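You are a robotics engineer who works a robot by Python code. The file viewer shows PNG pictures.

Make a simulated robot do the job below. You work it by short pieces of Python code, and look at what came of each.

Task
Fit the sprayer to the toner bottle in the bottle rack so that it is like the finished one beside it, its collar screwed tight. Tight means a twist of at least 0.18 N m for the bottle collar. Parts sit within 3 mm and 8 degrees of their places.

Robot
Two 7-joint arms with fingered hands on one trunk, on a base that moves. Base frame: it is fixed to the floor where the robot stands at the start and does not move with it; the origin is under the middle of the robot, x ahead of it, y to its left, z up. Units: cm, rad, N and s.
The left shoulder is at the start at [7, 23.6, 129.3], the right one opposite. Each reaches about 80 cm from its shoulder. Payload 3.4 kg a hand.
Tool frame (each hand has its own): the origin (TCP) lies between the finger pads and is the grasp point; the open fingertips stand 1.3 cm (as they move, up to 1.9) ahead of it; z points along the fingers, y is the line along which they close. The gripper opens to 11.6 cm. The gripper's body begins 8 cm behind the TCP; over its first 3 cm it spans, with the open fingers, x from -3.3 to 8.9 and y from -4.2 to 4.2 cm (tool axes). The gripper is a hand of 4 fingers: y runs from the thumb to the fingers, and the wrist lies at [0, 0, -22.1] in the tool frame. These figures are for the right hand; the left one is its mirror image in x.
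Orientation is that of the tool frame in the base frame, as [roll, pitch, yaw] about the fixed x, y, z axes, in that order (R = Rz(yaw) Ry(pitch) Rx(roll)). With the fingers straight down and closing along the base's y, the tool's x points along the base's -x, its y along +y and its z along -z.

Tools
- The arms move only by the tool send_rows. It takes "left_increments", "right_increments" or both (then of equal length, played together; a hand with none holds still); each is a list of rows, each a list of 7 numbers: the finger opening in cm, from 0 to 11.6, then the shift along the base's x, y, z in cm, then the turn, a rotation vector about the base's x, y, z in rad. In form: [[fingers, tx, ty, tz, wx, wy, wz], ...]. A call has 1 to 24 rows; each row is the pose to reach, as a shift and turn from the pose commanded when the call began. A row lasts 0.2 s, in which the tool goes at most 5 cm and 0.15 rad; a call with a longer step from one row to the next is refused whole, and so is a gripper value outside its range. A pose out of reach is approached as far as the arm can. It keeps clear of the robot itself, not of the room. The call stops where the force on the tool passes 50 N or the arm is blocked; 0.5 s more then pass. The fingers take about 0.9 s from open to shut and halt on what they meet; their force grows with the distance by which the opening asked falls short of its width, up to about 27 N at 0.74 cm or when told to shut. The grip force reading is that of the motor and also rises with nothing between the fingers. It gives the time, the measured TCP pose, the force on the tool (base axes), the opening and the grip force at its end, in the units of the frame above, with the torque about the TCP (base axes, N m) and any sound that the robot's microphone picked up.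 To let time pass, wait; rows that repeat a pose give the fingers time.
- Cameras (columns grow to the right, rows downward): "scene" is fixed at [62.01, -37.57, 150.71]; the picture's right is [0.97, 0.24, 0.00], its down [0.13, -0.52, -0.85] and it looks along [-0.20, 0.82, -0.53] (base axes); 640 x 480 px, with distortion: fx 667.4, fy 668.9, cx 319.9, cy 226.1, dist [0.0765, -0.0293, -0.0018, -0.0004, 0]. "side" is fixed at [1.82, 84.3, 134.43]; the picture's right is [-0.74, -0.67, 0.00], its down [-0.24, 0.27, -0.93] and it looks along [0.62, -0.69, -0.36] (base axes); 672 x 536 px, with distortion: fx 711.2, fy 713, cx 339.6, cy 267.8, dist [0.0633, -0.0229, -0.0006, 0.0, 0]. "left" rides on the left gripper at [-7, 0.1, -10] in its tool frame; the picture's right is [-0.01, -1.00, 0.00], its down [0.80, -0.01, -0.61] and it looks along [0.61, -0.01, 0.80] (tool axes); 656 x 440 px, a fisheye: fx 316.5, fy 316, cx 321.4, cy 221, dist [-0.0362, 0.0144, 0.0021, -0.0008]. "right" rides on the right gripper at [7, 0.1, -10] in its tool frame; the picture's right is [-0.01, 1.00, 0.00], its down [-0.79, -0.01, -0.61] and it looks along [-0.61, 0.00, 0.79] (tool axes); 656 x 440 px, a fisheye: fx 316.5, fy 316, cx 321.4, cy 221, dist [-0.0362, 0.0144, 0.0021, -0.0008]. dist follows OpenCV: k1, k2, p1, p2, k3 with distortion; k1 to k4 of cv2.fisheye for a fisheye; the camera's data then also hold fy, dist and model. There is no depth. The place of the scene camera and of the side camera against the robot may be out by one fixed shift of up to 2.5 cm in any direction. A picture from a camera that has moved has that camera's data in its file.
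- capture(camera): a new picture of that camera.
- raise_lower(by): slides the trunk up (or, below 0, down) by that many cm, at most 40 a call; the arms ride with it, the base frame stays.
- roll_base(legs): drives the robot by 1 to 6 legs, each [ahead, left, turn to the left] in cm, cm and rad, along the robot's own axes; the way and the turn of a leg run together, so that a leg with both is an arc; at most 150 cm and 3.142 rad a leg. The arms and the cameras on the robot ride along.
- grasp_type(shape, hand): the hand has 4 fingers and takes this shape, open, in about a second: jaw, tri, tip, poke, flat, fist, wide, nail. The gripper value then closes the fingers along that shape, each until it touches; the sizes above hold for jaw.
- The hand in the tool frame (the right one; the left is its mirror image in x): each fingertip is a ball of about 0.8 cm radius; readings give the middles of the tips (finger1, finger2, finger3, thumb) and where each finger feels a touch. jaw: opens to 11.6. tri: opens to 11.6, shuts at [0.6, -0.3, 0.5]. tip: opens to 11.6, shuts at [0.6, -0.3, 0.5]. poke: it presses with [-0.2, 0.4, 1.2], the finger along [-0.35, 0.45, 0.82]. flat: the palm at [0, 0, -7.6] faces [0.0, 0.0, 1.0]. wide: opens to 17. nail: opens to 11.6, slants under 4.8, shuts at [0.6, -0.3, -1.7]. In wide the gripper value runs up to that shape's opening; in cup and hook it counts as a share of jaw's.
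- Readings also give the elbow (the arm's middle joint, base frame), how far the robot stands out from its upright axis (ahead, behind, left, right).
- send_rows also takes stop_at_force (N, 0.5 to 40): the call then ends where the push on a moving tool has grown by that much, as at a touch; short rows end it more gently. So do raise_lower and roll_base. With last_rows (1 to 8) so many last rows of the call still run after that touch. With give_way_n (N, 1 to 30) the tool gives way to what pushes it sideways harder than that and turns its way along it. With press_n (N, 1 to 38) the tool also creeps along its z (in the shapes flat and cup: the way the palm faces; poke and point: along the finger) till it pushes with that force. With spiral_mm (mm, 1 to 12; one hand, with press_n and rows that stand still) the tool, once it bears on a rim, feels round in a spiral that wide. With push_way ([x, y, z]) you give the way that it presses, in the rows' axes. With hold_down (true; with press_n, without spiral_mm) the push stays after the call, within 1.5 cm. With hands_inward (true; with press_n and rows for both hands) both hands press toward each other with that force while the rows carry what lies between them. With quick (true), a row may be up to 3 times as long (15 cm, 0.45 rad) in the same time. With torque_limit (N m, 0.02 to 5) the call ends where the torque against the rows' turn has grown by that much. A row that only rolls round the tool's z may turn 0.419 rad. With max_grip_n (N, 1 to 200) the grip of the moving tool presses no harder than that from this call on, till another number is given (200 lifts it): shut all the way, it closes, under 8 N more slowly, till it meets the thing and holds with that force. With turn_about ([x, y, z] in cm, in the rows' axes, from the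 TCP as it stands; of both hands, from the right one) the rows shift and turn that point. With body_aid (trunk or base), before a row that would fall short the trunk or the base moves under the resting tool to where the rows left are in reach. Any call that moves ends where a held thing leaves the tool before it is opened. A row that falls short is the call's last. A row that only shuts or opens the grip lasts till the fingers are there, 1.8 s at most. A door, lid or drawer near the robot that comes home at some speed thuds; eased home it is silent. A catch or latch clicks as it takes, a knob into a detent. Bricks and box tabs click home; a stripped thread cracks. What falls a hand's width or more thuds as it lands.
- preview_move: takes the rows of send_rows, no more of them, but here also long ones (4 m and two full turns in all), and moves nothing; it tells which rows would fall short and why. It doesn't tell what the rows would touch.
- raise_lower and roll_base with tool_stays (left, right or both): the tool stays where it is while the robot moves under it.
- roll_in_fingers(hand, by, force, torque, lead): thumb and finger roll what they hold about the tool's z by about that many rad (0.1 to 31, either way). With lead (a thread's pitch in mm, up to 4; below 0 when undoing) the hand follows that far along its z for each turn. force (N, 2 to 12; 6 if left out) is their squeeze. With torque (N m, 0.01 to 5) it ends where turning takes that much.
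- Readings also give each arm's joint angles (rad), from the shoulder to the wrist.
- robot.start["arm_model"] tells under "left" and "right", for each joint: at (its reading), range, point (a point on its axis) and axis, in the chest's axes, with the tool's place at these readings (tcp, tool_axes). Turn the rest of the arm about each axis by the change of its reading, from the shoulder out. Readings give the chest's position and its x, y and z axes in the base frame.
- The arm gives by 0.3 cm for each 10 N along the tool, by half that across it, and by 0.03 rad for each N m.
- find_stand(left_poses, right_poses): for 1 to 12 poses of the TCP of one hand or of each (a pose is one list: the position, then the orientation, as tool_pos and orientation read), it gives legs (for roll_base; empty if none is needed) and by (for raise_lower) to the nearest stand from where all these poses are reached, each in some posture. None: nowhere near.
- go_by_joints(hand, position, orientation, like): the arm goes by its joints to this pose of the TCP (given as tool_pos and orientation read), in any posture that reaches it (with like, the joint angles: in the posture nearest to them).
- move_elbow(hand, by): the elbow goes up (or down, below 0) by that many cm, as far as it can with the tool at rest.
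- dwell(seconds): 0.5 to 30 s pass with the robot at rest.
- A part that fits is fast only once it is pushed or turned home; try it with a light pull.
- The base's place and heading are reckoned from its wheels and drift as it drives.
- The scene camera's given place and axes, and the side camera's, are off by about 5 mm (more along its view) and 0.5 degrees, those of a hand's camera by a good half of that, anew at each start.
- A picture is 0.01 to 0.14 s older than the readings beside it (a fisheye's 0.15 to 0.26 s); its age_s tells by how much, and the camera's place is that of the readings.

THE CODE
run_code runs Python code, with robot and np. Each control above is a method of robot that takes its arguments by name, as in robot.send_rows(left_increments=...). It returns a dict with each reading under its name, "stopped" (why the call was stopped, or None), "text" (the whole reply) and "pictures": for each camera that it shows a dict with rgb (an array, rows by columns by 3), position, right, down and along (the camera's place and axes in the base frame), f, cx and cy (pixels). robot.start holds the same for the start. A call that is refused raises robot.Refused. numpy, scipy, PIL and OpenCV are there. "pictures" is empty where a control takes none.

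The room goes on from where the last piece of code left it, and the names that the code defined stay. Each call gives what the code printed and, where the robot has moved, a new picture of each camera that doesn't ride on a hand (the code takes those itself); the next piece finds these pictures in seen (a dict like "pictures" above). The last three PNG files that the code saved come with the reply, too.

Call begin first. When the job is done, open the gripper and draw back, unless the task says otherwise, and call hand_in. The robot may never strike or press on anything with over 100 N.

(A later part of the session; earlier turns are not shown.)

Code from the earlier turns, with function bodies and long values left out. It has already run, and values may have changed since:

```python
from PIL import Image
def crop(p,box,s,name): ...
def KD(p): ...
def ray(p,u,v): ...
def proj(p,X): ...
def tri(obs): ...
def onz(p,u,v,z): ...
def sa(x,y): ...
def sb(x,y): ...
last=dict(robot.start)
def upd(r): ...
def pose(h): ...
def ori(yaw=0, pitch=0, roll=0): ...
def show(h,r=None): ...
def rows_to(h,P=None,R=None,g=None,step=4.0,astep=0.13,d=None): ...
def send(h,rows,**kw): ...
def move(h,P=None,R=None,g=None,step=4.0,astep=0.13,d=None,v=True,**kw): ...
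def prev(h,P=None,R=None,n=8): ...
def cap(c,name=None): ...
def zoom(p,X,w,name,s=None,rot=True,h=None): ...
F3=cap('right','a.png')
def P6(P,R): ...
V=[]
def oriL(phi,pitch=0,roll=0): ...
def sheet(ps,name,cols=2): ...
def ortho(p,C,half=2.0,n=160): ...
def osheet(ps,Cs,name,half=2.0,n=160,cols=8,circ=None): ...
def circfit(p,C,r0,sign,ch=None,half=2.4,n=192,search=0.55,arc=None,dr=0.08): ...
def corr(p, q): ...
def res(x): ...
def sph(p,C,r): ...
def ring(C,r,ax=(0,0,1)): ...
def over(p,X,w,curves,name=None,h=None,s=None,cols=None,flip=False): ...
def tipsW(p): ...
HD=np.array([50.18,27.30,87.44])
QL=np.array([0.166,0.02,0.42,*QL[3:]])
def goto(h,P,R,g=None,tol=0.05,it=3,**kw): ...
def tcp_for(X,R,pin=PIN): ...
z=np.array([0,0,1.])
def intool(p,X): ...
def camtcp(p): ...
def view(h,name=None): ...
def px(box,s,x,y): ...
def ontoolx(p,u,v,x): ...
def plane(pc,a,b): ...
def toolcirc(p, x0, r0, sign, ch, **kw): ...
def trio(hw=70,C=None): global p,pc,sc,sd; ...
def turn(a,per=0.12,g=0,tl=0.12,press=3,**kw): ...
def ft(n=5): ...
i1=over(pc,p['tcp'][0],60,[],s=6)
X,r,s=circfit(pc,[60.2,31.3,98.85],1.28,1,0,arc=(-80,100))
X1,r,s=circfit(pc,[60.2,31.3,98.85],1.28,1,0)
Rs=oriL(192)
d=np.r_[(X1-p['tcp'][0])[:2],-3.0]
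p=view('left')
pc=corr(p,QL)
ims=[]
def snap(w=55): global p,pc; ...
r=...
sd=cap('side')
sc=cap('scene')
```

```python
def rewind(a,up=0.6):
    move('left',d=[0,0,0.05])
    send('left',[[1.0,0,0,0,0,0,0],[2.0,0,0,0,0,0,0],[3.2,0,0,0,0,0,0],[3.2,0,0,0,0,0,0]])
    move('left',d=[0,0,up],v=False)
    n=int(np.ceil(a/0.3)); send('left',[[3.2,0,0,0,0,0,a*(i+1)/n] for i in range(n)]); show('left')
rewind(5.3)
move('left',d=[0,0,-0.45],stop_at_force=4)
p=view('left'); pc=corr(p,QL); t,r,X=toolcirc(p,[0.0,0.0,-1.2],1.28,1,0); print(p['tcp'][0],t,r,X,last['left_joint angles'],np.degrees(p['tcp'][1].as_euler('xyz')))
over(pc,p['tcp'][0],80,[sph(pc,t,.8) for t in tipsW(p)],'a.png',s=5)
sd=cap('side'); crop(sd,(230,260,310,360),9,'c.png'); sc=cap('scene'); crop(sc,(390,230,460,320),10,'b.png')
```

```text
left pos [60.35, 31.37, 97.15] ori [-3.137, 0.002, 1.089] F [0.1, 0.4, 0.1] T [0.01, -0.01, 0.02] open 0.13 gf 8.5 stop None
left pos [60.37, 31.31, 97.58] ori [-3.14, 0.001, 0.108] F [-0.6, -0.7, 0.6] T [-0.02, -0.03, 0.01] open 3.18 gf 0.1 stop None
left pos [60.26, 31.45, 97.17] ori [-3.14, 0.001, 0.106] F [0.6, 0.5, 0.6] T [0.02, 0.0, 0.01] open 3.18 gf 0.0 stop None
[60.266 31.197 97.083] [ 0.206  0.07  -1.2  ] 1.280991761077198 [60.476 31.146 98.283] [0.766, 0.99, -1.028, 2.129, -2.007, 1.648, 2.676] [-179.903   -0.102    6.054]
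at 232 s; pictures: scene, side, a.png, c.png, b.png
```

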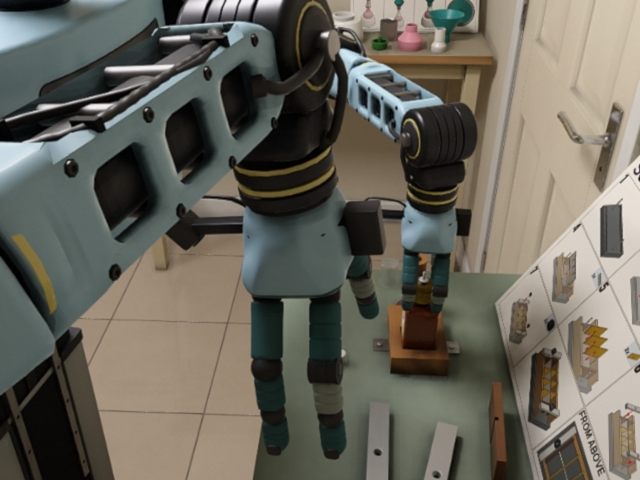

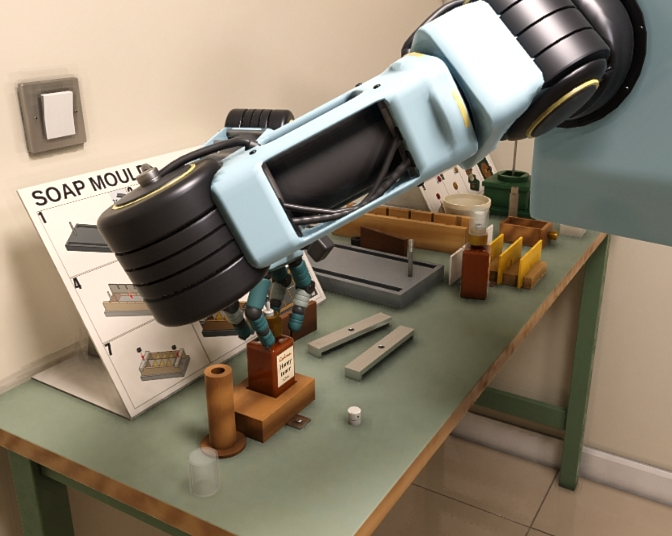

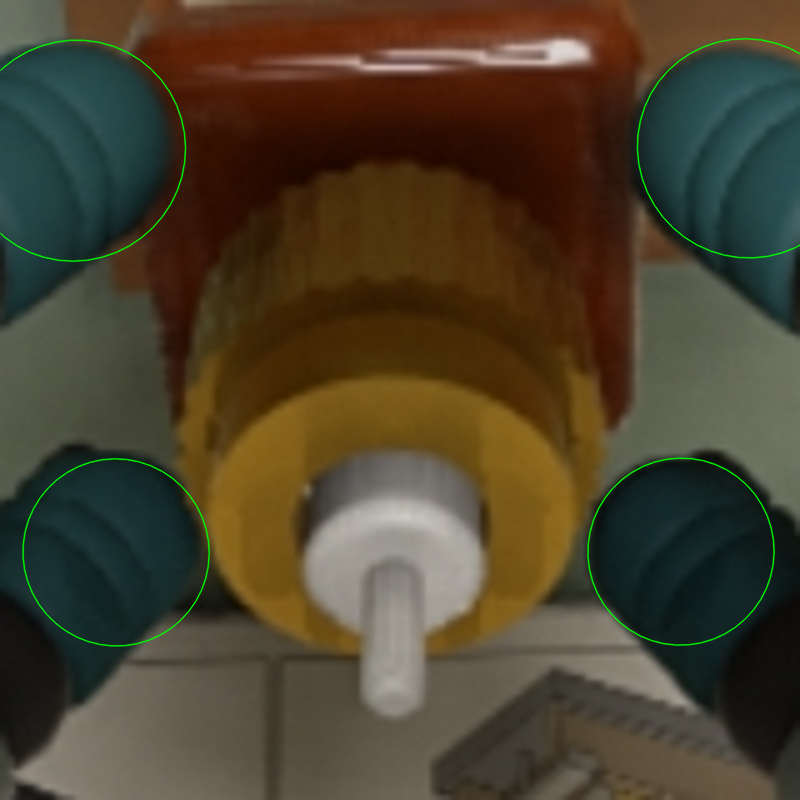

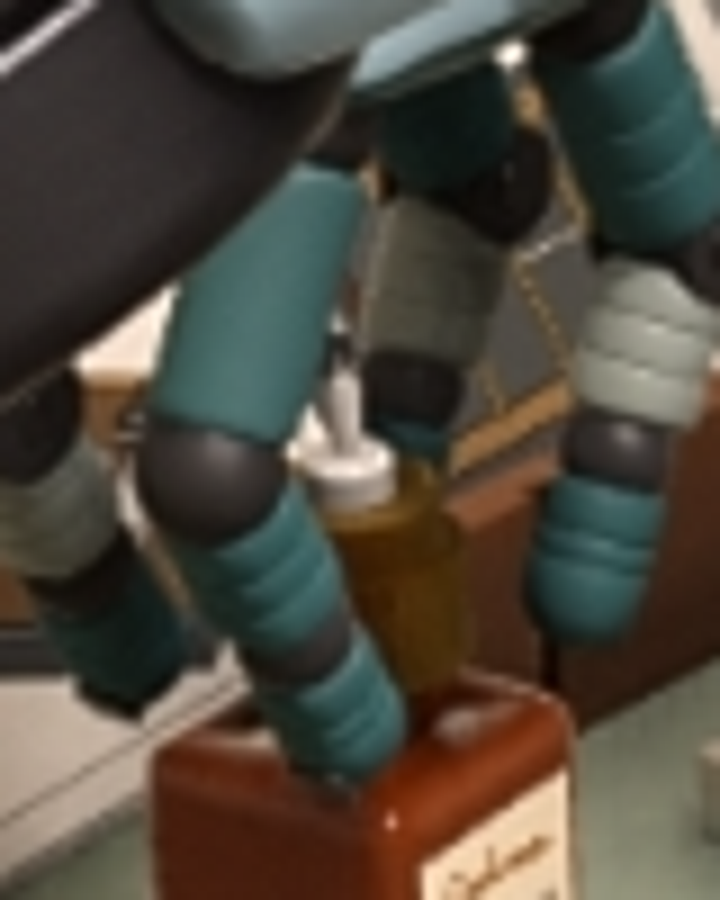

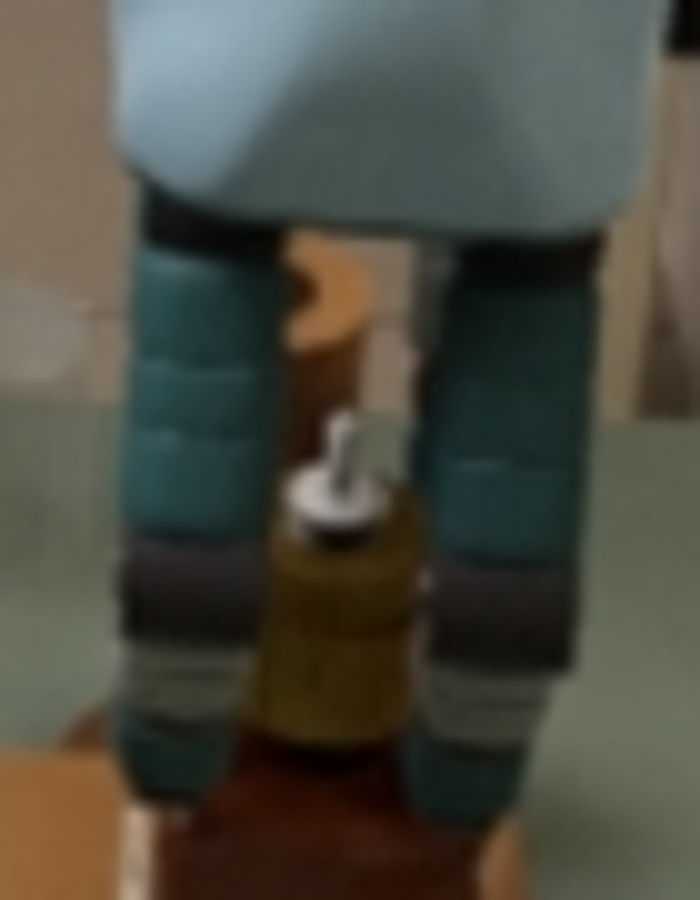

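```python
move('left',d=pose('left')[1].apply([0.03,0.04,-0.1]))
send('left',[[2.0,0,0,0,0,0,0]]*2,max_grip_n=16)
send('left',[[0,0,0,0,0,0,0]]*4,max_grip_n=16); print(last['left_fingertips'],last['left_touch'],last['left_finger_force'])
ft(3); ims=[]; snap()
for k in range(3):
    r=turn(-1.7,per=0.075,tl=0.08,press=1.5); F,T=ft(4); snap()
    if r['stopped'] or abs(T[2])>0.08: break
Image.fromarray(np.hstack(ims)).save('a.png')
sd=cap('side'); crop(sd,(230,260,310,360),9,'c.png'); sc=cap('scene'); crop(sc,(390,230,460,320),10,'b.png')
```

```text
left pos [60.34, 31.38, 97.2] ori [-3.14, 0.001, 0.106] F [-0.6, 0.2, -0.6] T [0.01, -0.01, -0.02] open 3.18 gf 0.0 stop None
[[-1.82, 0.74, 0.36], [1.93, 0.84, 0.31], [1.85, -1.03, 0.37], [-1.98, -0.44, 0.27]] [[-1.45, 0.47, 0.25], [1.38, 0.67, 0.3], [1.5, -0.73, 0.44], [-1.48, -0.27, 0.27]] 15.8
F [ 0.047 -0.09   0.033] T [-0.007 -0.007  0.01 ] +- [0.007 0.005 0.012]
left pos [60.33, 31.43, 97.11] ori [3.14, 0.0, -1.588] F [-0.9, 1.3, 1.6] T [0.02, 0.0, -0.03] open 0.4 gf 16.1 stop None
['clock: 243.2', 'left_fingertips: [[-1.82, 0.74, 0.36], [1.92, 0.83, 0.29], [1.85, -1.03, 0.37], [-1.98, -0.44, 0.27]]', 'left_touch: [[-1.49, 0.5, 0.36], [1.38, 0.63, 0.25], [1.5, -0.68, 0.4], [-1.62, -0.16, 0.17]]', 'left_joint angles: [0.883, 1.021, -1.159, 2.122, -1.962, 1.587, 1.002]', "left joints allow a turn about the tool's z of: [4.014, -2.269]"]
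F [0.035 1.118 1.39 ] T [-0.002  0.002  0.015] +- [0.013 0.013 0.006]
left pos [60.33, 31.37, 97.07] ori [-3.139, -0.008, 2.989] F [0.7, 0.5, 2.8] T [0.02, 0.01, 0.04] open 0.39 gf 15.5 stop None
['clock: 250.9', 'left_fingertips: [[-1.82, 0.74, 0.36], [1.92, 0.83, 0.29], [1.85, -1.03, 0.37], [-1.98, -0.44, 0.27]]', 'left_touch: [[-1.49, 0.49, 0.29], [1.4, 0.75, 0.33], [1.55, -0.71, 0.41], [-1.6, -0.23, 0.34]]', 'left_joint angles: [0.983, 1.037, -1.271, 2.117, -1.925, 1.539, -0.686]', "left joints allow a turn about the tool's z of: [2.269, -4.014]"]
F [0.465 1.252 1.77 ] T [0.02  0.01  0.048] +- [0.008 0.004 0.009]
left pos [60.36, 31.4, 97.06] ori [-3.14, -0.001, 2.457] F [0.6, 0.3, 0.7] T [-0.02, -0.05, 0.02] open 0.26 gf 15.9 stop stopped in row 9 (left hand): the torque grew by the amount asked; the commanded pose is now the measured one
['clock: 255.8', 'left_fingertips: [[-1.82, 0.74, 0.36], [1.86, 0.45, 0.21], [1.93, -0.88, 0.27], [-2.03, -0.34, 0.24]]', 'left_touch: [[-1.45, 0.43, 0.31], [1.4, 0.27, 0.14], [1.39, -0.6, 0.29], [-1.63, -0.27, 0.22]]', 'left_joint angles: [1.011, 1.044, -1.304, 2.122, -1.923, 1.525, -1.213]', "left joints allow a turn about the tool's z of: [1.745, -4.538]", 'stopped in row 9 (left hand): the torque grew by the amount asked; the commanded pose is now the measured one']
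F [ 1.04   0.207 -0.207] T [-0.01  -0.052  0.022] +- [0.016 0.004 0.01 ]
at 258 s; pictures: scene, side, a.png, c.png, b.png
```

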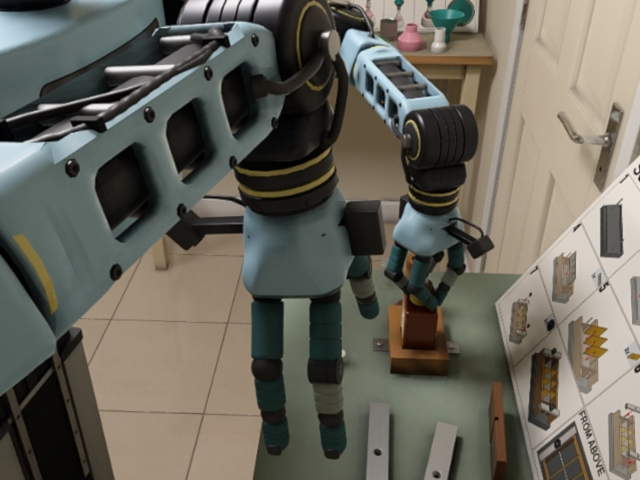

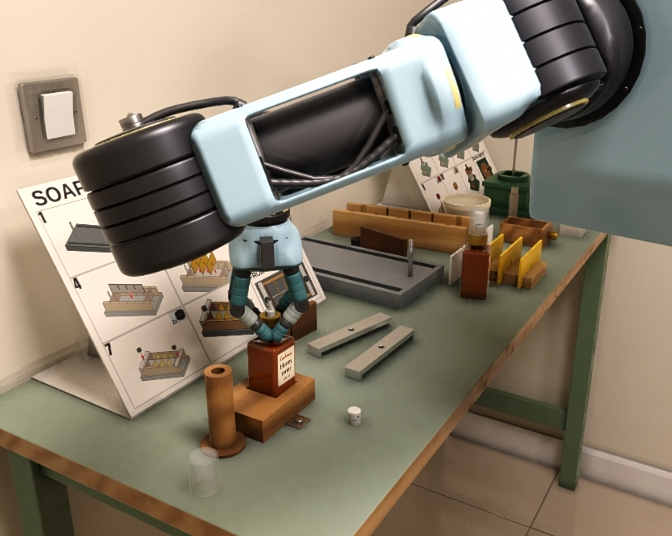

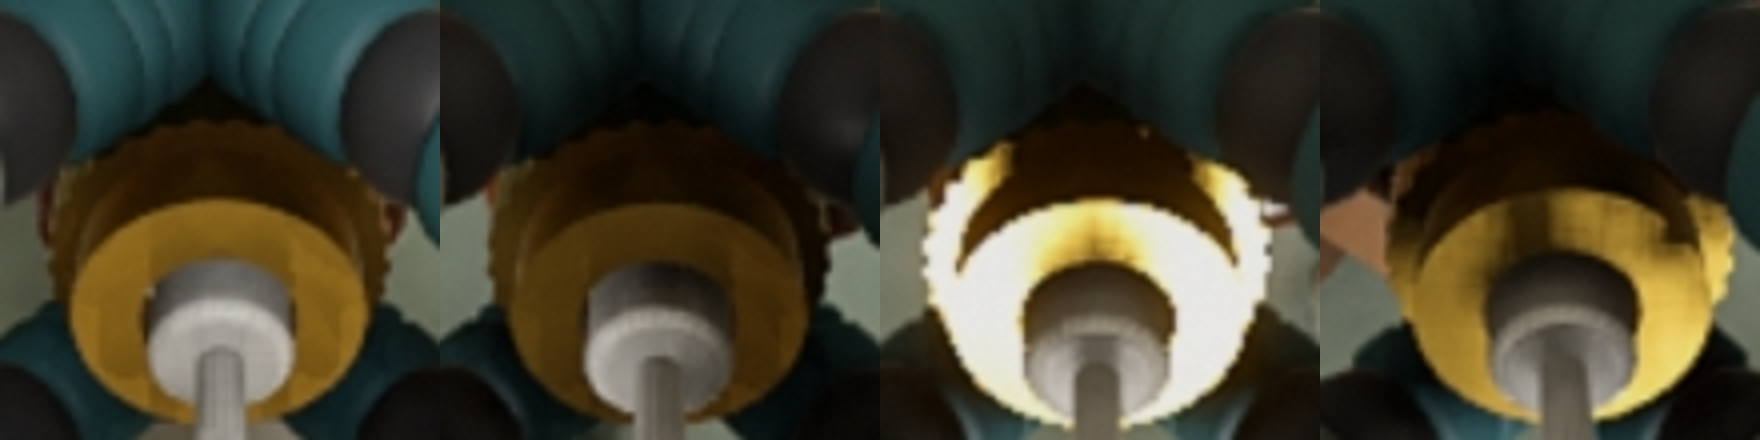

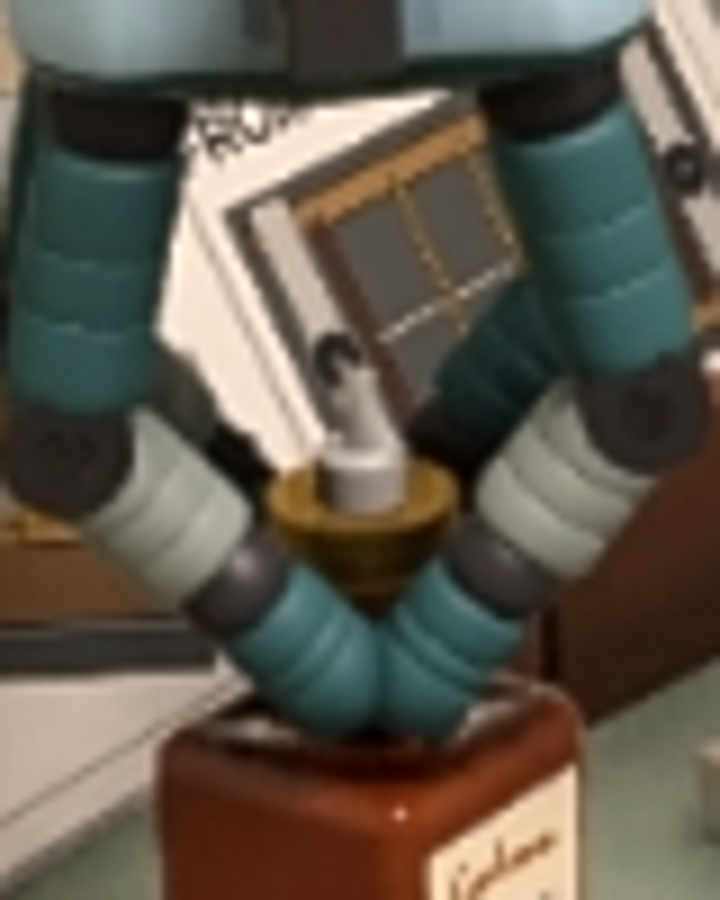

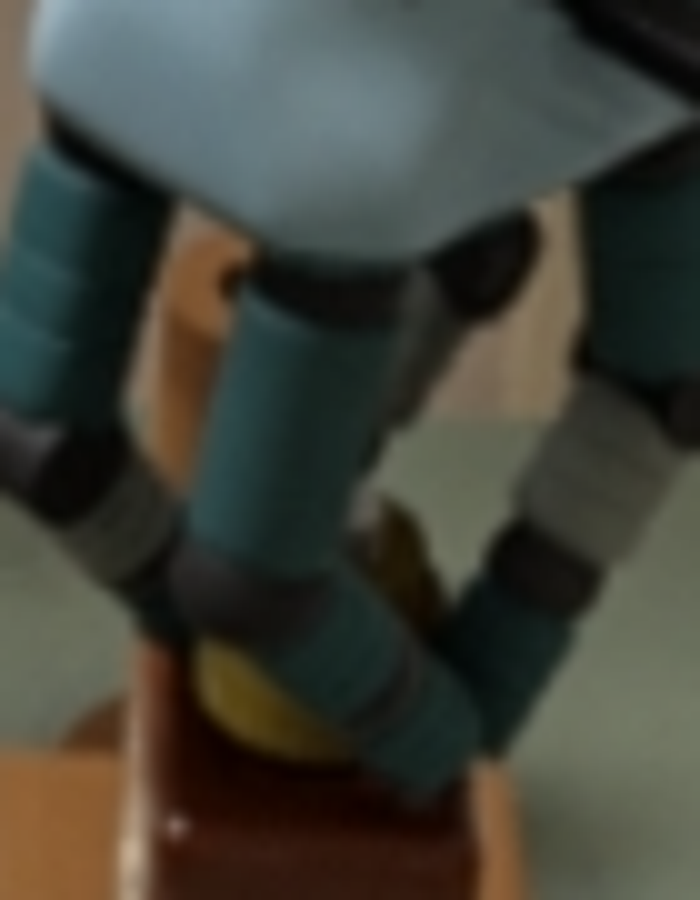

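```python
send('left',[[0,0,0,0,0,0,0]]*3,max_grip_n=22); print(last['left_fingertips'],last['left_finger_force'])
ims=[]; snap()
def stepturn(a):
    send('left',[[0,0,0,0,0,0,a/2],[0,0,0,0,0,0,a],[0,0,0,0,0,0,a]]); t0=last['left_wrist_torque'][2]
    print('yaw',last['left_orientation'][2],'first',t0,'gf',last['left_finger_force'],end=' '); F,T=ft(4); return F,T,t0
for k in range(8):
    F,T,t0=stepturn(-0.04)
    if T[2]>0.235 or t0>0.3: break
print(last['text'][:900]); snap()
Image.fromarray(np.hstack(ims)).save('a.png')
sd=cap('side'); crop(sd,(230,280,310,400),8,'c.png')
```

```text
[[-1.82, 0.74, 0.36], [1.89, 0.08, 0.13], [1.88, -0.57, 0.18], [-2.16, -0.39, 0.16]] 22.3
yaw 2.42 first 0.04 gf 21.6 F [0.25  0.137 0.025] T [-0.003 -0.033  0.   ] +- [0.011 0.007 0.005]
yaw 2.377 first 0.06 gf 21.8 F [-0.168  1.095  0.087] T [ 0.075 -0.013  0.038] +- [0.002 0.005 0.01 ]
yaw 2.338 first 0.16 gf 21.5 F [-0.455  1.74   0.082] T [ 0.085 -0.005  0.145] +- [0.007 0.008 0.006]
yaw 2.301 first 0.21 gf 21.6 F [0.868 1.103 0.098] T [ 0.078 -0.058  0.153] +- [0.004 0.011 0.01 ]
yaw 2.262 first 0.16 gf 22.1 F [-0.03   2.565  0.058] T [ 0.103 -0.04   0.195] +- [0.005 0.009 0.003]
yaw 2.226 first 0.18 gf 22.0 F [1.817 1.5   0.195] T [ 0.08  -0.062  0.225] +- [0.006 0.013 0.008]
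yaw 2.185 first 0.19 gf 22.6 F [0.135 2.24  0.025] T [ 0.072 -0.035  0.22 ] +- [0.015 0.008 0.015]
yaw 2.147 first 0.28 gf 22.0 F [ 0.708  1.032 -0.188] T [ 0.083 -0.033  0.26 ] +- [0.011 0.005 0.013]
clock: 282.7
left_tool_pos: [60.4, 31.59, 96.83]
left_orientation: [3.134, -0.001, 2.147]
left_wrist_force: [0.9, 1.1, 1.1]
left_mean force: [0.89, 1.18, -0.13]
left_wrist_torque: [0.08, -0.03, 0.22]
left_opening: 0.11
left_finger_force: 22.3
left_shape: jaw
left_fingertips: [[-1.9, 0.72, 0.33], [1.88, -0.11, 0.01], [1.9, -0.69, 0.31], [-2.1, 0.02, 0.0]]
left_touch: [[-1.59, 0.38, 0.29], -, -, [-1.78, -0.31, -0.28]]
left_joint angles: [1.025, 1.049, -1.323, 2.124, -1.927, 1.517, -1.518]
left_elbow: [42.59, 56.28, 122.12]
right_tool_pos: [56.05, -5.42, 117.95]
right_orientation: [-3.137, 0.177, -3.133]
right_wrist_force: [0.1, 0.3, -0.8]
right_mean force: [0.04, -0.09, 0.29]
right_wrist_torque: [0.03, 0.0, 0.0]
right_opening: 11.58
right_finger_force: 0.1
right_shape: jaw
right_fingertips: [[1.94, 6.59, 0.53], [-1.89, 6.63, 0.46], [-1.9, -6.59, 0.51], [1.87, -6.65, 0.54]]
right_joint angl
at 283 s; pictures: scene, side, a.png, c.png
```

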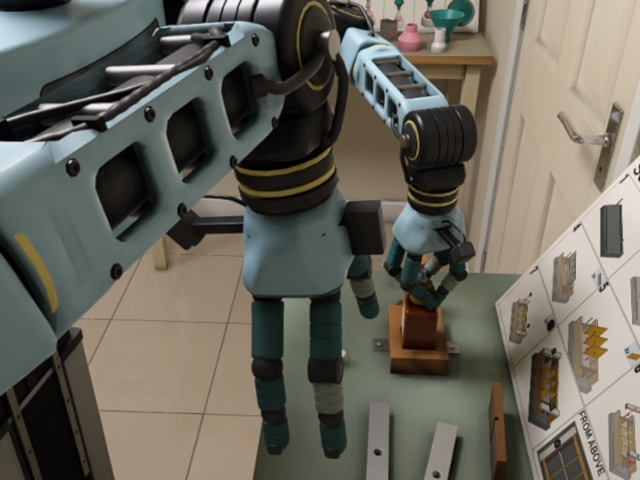

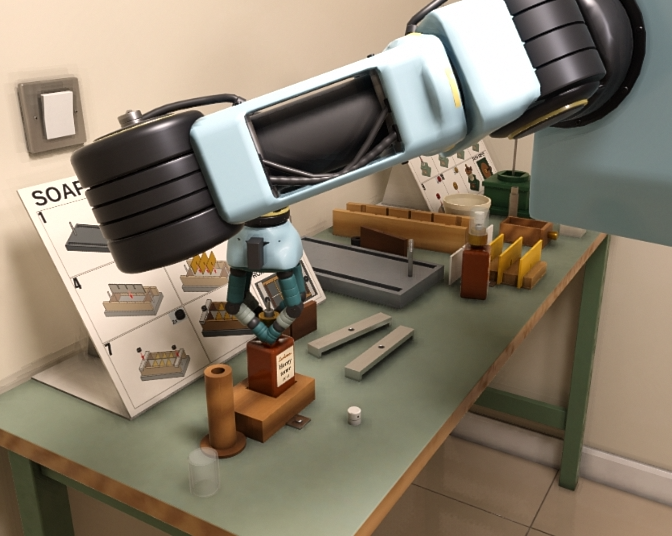

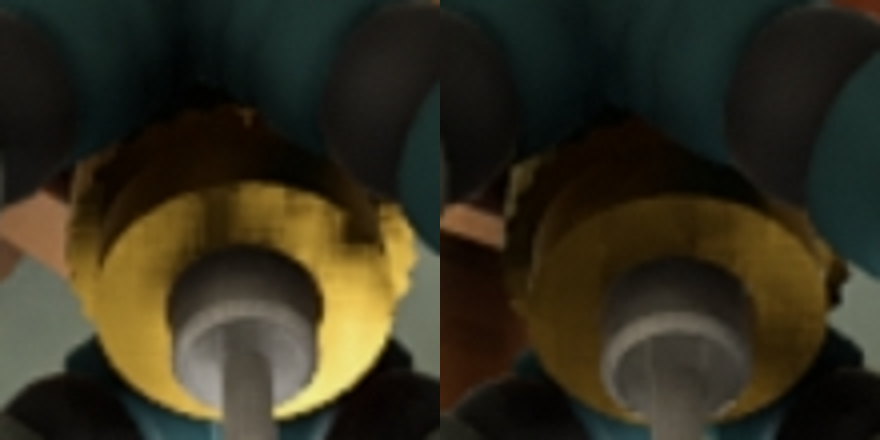

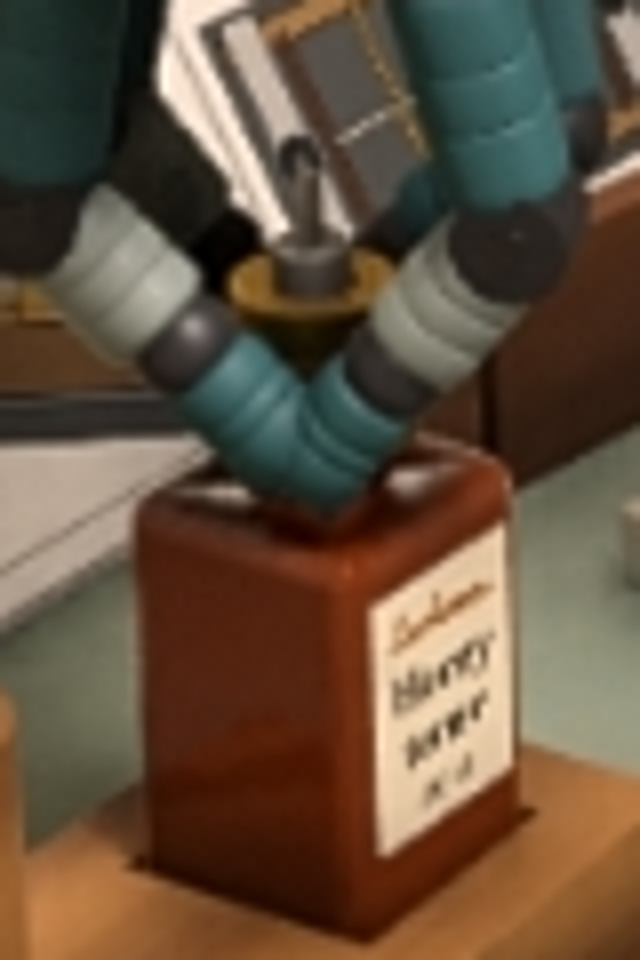

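```python
F,T=ft(8)
if T[2]<0.26:
    stepturn(-0.035); F,T=ft(6)
print(last['left_fingertips'],last['left_touch'],[l for l in last['text'].split('\n') if 'sound' in l or 'hear' in l])
```

```text
F [0.65  1.249 0.096] T [ 0.095 -0.029  0.235] +- [0.006 0.007 0.006]
yaw 2.111 first 0.27 gf 22.7 F [-0.265  2.735 -0.117] T [ 0.112 -0.015  0.258] +- [0.013 0.008 0.004]
F [-0.285  2.363  0.015] T [ 0.093 -0.037  0.253] +- [0.004 0.006 0.006]
[[-1.9, 0.72, 0.33], [1.88, -0.11, 0.01], [1.9, -0.69, 0.31], [-2.13, 0.12, -0.09]] [[-1.55, 0.46, 0.29], None, None, [-1.61, -0.2, -0.42]] []
at 293 s; pictures: scene, side
```

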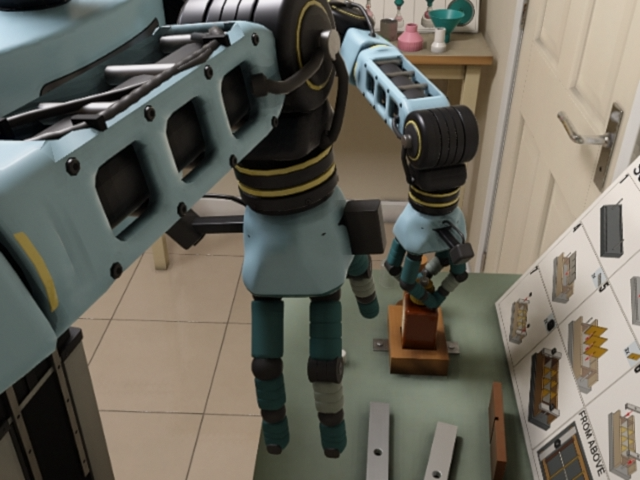

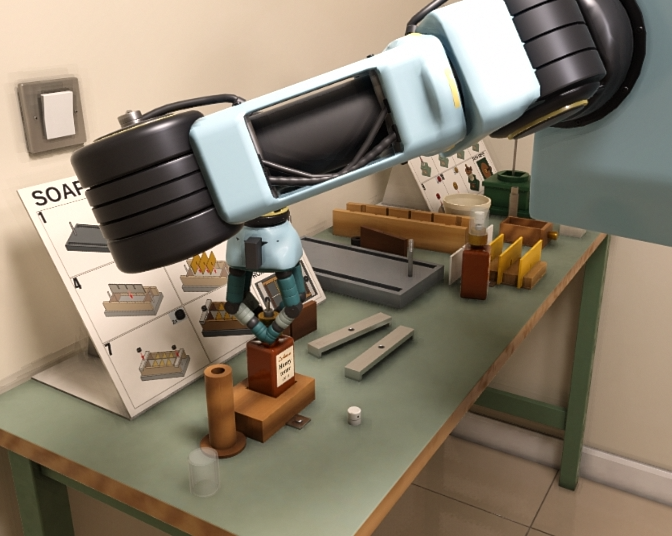

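```python
send('left',[[0.6,0,0,0,0,0,0],[1.2,0,0,0,0,0,0],[2.2,0,0,0,0,0,0],[3.4,0,0,0,0,0,0],[3.4,0,0,0,0,0,0]]); show('left')
move('left',d=[0,0,6],step=1.0); ft(4)
move('left',R=oriL(90))
move('left',[60.3,32,103],oriL(185,0))
p=view('left'); pc=corr(p,QL)
X,r,s=circfit(pc,[60.2,31.3,98.3],1.27,1,0); print(X,r)
move('left',[57.5,31.2,103.5],oriL(185,30))
p=view('left'); pc=corr(p,QL)
over(pc,X,60,[ring(X,1.27),ring(X-z*.85,1.55),ring(X-z*2.45,1.55),ring(X+z*.7,.58),ring(X+z*1.8,.19)],'a.png',s=7)
sd=cap('side'); crop(sd,(230,280,310,400),8,'c.png'); sc=cap('scene'); crop(sc,(390,250,460,360),9,'b.png')
```

```text
left pos [60.59, 31.3, 96.79] ori [-3.14, -0.003, 2.102] F [0.1, -0.2, -0.9] T [0.0, 0.01, 0.02] open 3.4 gf 0.0 stop None
left pos [60.35, 31.39, 103.0] ori [-3.14, -0.003, 2.102] F [-0.5, -0.2, 0.4] T [-0.02, 0.02, 0.0] open 3.41 gf 0.0 stop None
F [ 0.087 -0.22   0.015] T [ 0.015 -0.013  0.005] +- [0.008 0.013 0.004]
left pos [60.63, 31.23, 102.98] ori [3.138, 0.0, -1.571] F [0.1, -0.3, -0.7] T [0.01, 0.01, 0.02] open 3.41 gf 0.1 stop None
left pos [60.17, 32.32, 102.96] ori [-3.14, -0.003, 0.084] F [-0.7, -0.9, 0.4] T [0.05, 0.0, -0.02] open 3.41 gf 0.1 stop None
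[60.176 31.245 98.3  ] 1.2475347069701774
left pos [58.39, 31.6, 103.21] ori [-3.139, -0.319, 0.085] F [0.6, 0.1, 0.5] T [0.01, 0.01, -0.02] open 3.41 gf 0.0 stop None
at 310 s; pictures: scene, side, a.png, c.png, b.png
```

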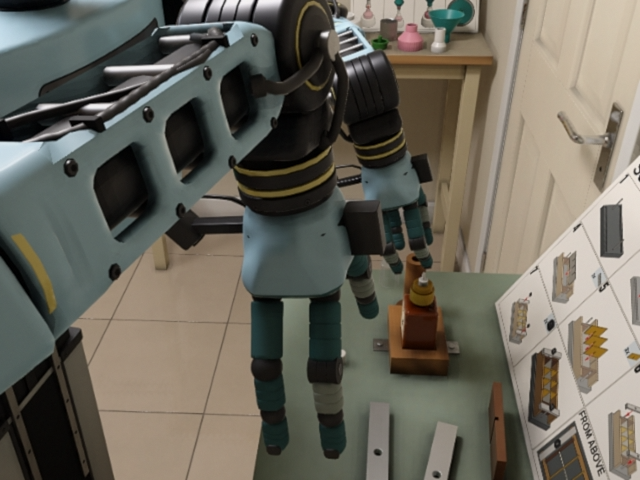

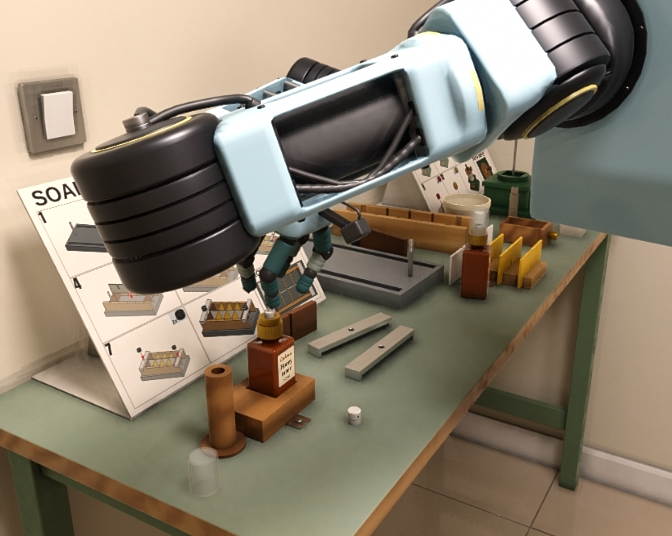

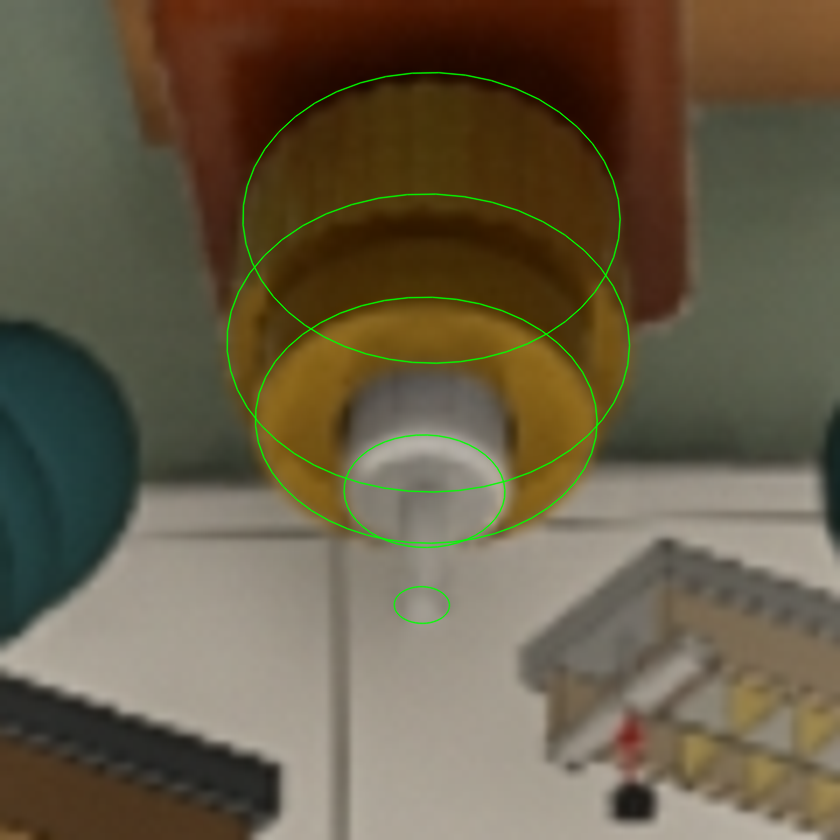

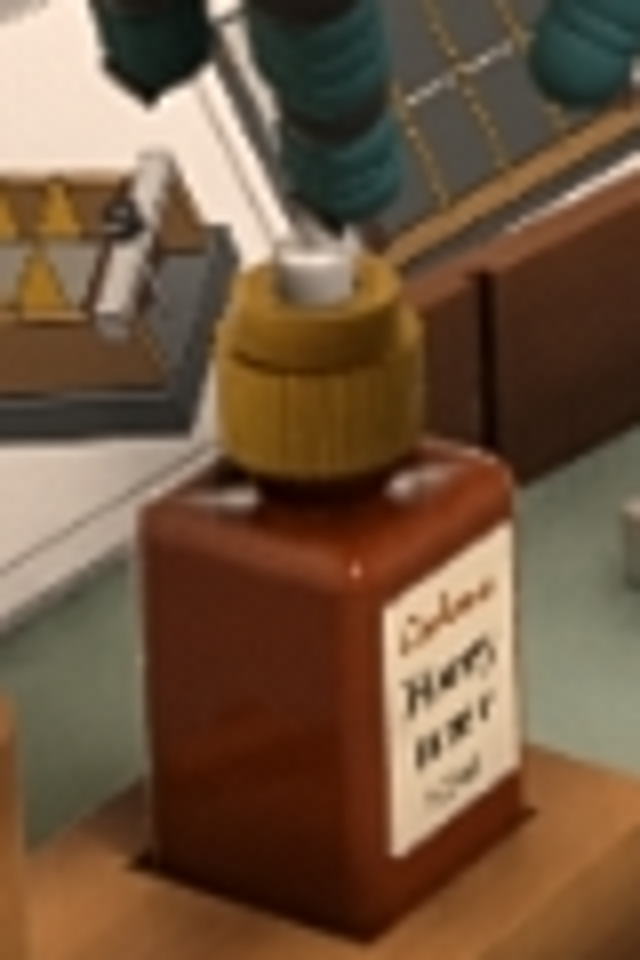

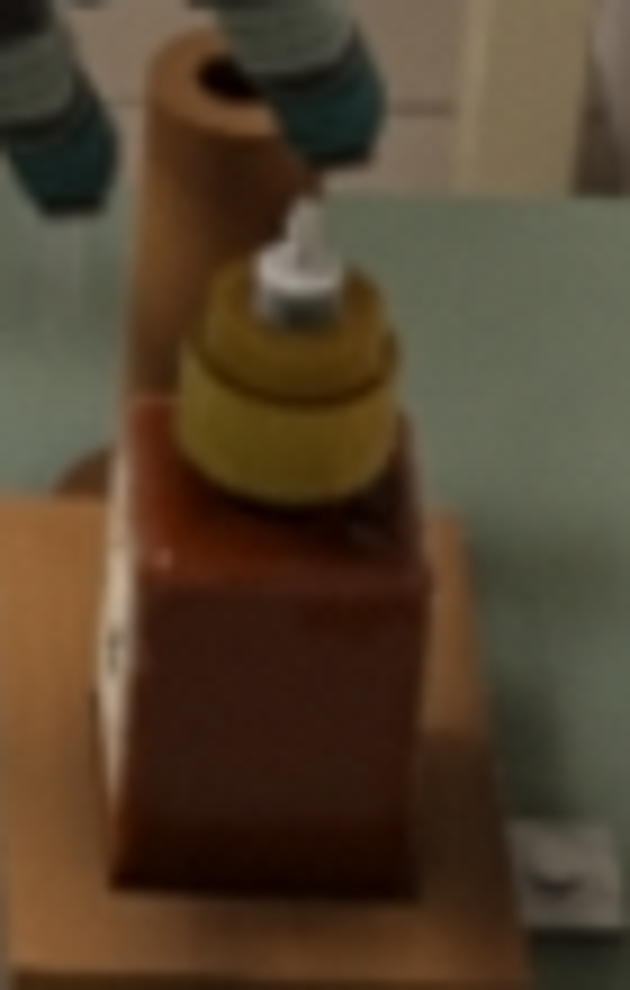

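```python
move('left',[55,29,104],oriL(160,5))
print(prev('left',[52,26.7,87.5],oriL(160)))
move('left',[48,28,99],oriL(160,0))
move('left',[47,28.4,92],oriL(160,0),step=2)
p=view('left','b.png'); pc=corr(p,QL); HD[2]=87.6
X,r,s=circfit(pc,HD,.81,1,0,arc=(-100,60)); print(X,r,p['tcp'][0],last['left_joint angles'])
over(pc,X-z*.8,35,[ring(X,.81),ring(X-z*1.7,.81)],'a.png',s=12)
for n,o in {'rack corner':[(3,179,136),(12,402,131)],'rack corner2':[(3,298,100),(12,279,148)]}.items(): print(n,tri([(corr(V[i],QL),u,v) for i,u,v in o]))
```

```text
left pos [54.99, 28.8, 103.97] ori [-3.14, -0.095, -0.343] F [-0.8, -0.4, -0.8] T [-0.02, 0.03, -0.04] open 3.41 gf 0.0 stop None
every row is in reach
left fingertips at the last pose, as now bent (base frame): [[49.4, 25.1, 87.1], [52.9, 23.8, 87.1], [54.7, 28.5, 87.0], [51.2, 29.7, 87.1]]
left pos [51.97, 28.57, 101.7] ori [3.138, -0.043, -0.354] F [0.1, -0.1, -0.6] T [0.01, 0.02, -0.01] open 3.41 gf 0.1 stop None
left pos [47.09, 28.21, 92.09] ori [-3.138, -0.008, -0.346] F [0.1, 0.0, -0.1] T [0.03, 0.01, 0.0] open 3.41 gf 0.1 stop None
[50.202 27.312 87.6  ] 0.7946581618746247 [46.976 28.05  91.964] [0.632, 1.103, -1.339, 2.478, -2.314, 1.508, 2.569]
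rack corner (array([57.183, 26.807, 88.915]), array([0.098, 0.098]))
rack corner2 (array([54.832, 37.557, 87.979]), array([0.08, 0.08]))
at 315 s; pictures: scene, side, b.png, a.png
```

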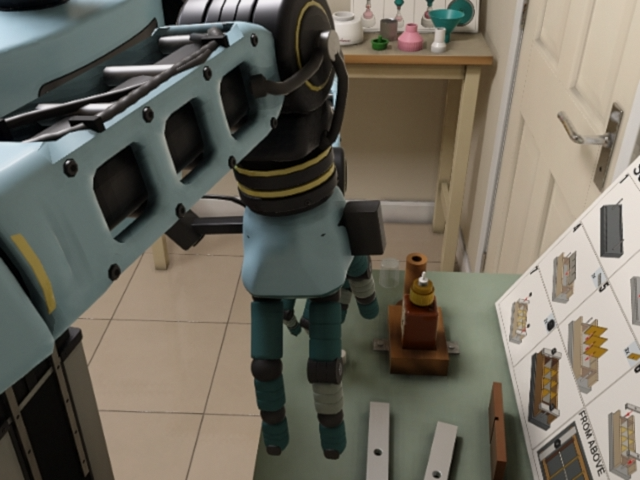

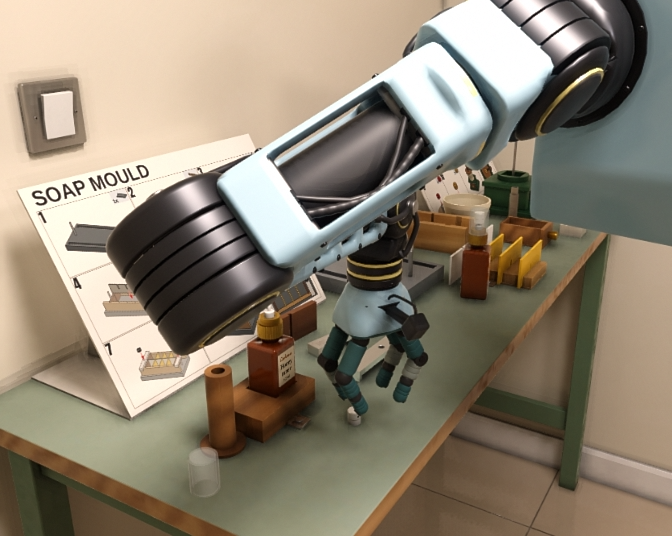

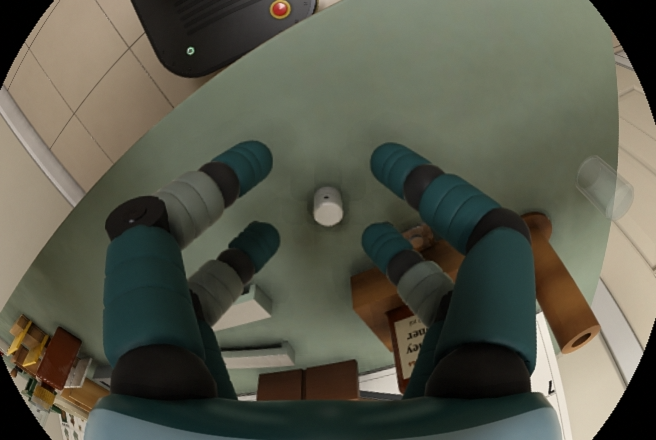

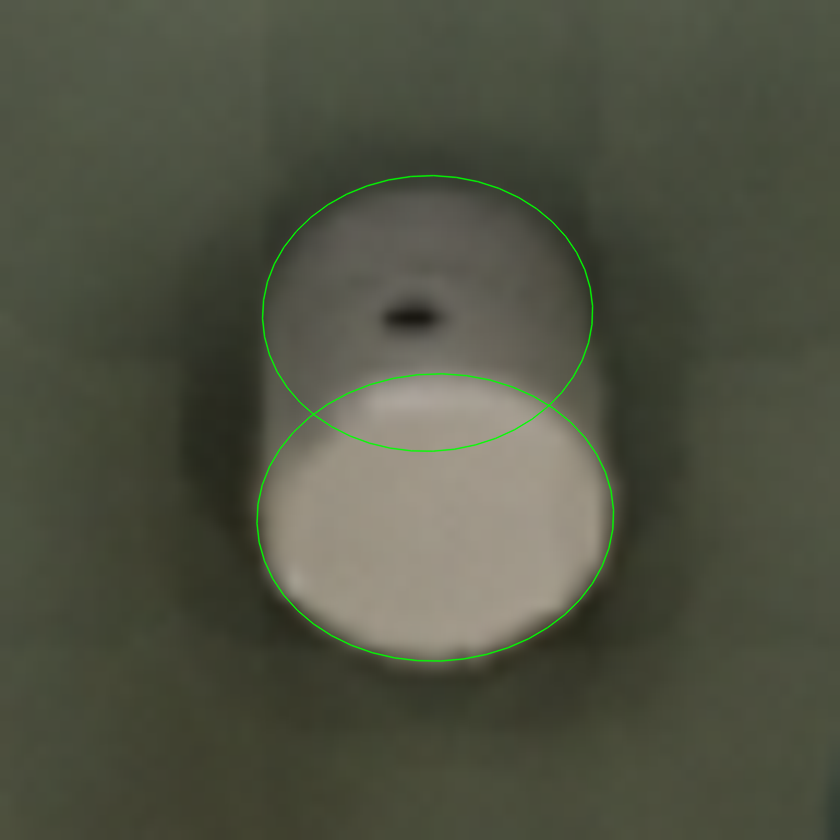

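```python
def az(v): return np.degrees(np.arctan2(v[1],v[0]))%360
def nozzle(pc,C,uv,r=.81):
    o,d=ray(pc,*uv); a=d[:2]@d[:2]; b=2*d[:2]@(o-C)[:2]; c=(o-C)[:2]@(o-C)[:2]-r*r; t=(-b-np.sqrt(b*b-4*a*c))/2/a; P=o+t*d; return az(P-C),P[2]-C[2]
b=(233,47)
A=onz(F3,*px(b,5,390,237),93.8);B=onz(F3,*px(b,5,221,335),93.8); print('finished label normal',az(A-B)+90,np.linalg.norm(A-B))
A=onz(F3,*px(b,5,397,100),90.0);B=onz(F3,*px(b,5,245,192),90.0); print('finished label normal',az(A-B)+90,np.linalg.norm(A-B))
Xf,r,s=circfit(F3,[59.4,-15.9,100.7],.8,1,0); print(Xf,r,'finished nozzle',nozzle(F3,Xf,px(b,5,347,652),r))
u,v=proj(pc,X-z*.8)[0]; b=(round(u-35),round(v-35)); print('loose nozzle',nozzle(pc,X,px(b,12,412,317)))
HD=X.copy()
pp=corr(V[-3],QL); im=ortho(pp,[60.2,31.25,95.0],4,800); Image.fromarray(im).save('a.png'); print(last['left_elbow'])
```

```text
finished label normal 294.0210823884148 3.1572634100294645
finished label normal 294.2316458879319 3.150176337774305
[ 59.879 -15.741 100.7  ] 0.7562197260688661 finished nozzle (np.float64(301.7298348847464), np.float64(-0.5634916560957208))
loose nozzle (np.float64(168.29960785959258), np.float64(-0.46456757725856335))
[37.76, 57.02, 117.9]
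at 315 s; pictures: a.png
```

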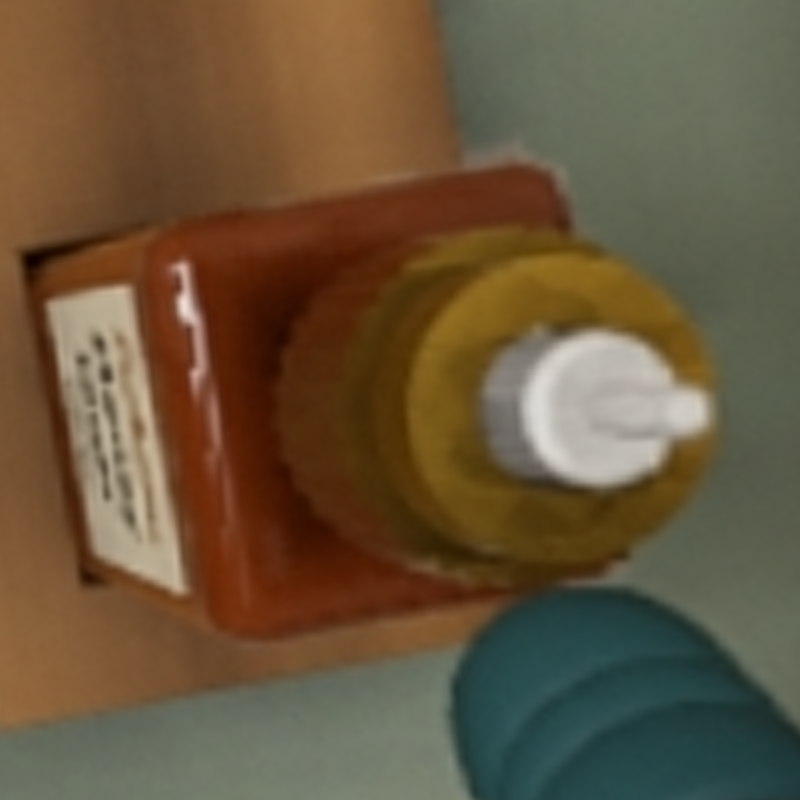

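```python
Rh=oriL(166)
T=tcp_for([HD[0],HD[1]+0.05,0],Rh)+[0.1,0.13,0]
move('left',[T[0],T[1],92],Rh,g=2.8,step=1.5)
move('left',[T[0],T[1],89.6],Rh,step=0.8,stop_at_force=4)
p=view('left'); pc=corr(p,QL); X,r,s=circfit(pc,HD,.8,1,0); print(X,r,intool(p,X),p['tcp'][0],np.degrees(p['tcp'][1].as_euler('xyz')))
over(pc,X,70,[ring(X,.81),ring(X-z*1.7,.81)]+[sph(pc,t,.8) for t in tipsW(p)],'a.png',s=6)
sd=cap('side'); crop(sd,(270,330,420,450),6,'c.png')
```

```text
left pos [52.35, 27.06, 91.82] ori [3.14, 0.012, -0.247] F [0.6, -0.1, 0.0] T [0.01, 0.03, 0.01] open 2.68 gf 0.0 stop None
left pos [51.99, 27.12, 89.72] ori [-3.135, -0.005, -0.237] F [0.0, -0.4, 0.2] T [0.0, 0.0, -0.02] open 2.69 gf 0.1 stop None
[50.184 27.31  87.6  ] 0.7877096409189819 [-1.67   0.131  2.158] [51.825 27.04  89.767] [-179.673   -0.298  -13.471]
at 318 s; pictures: scene, side, a.png, c.png
```

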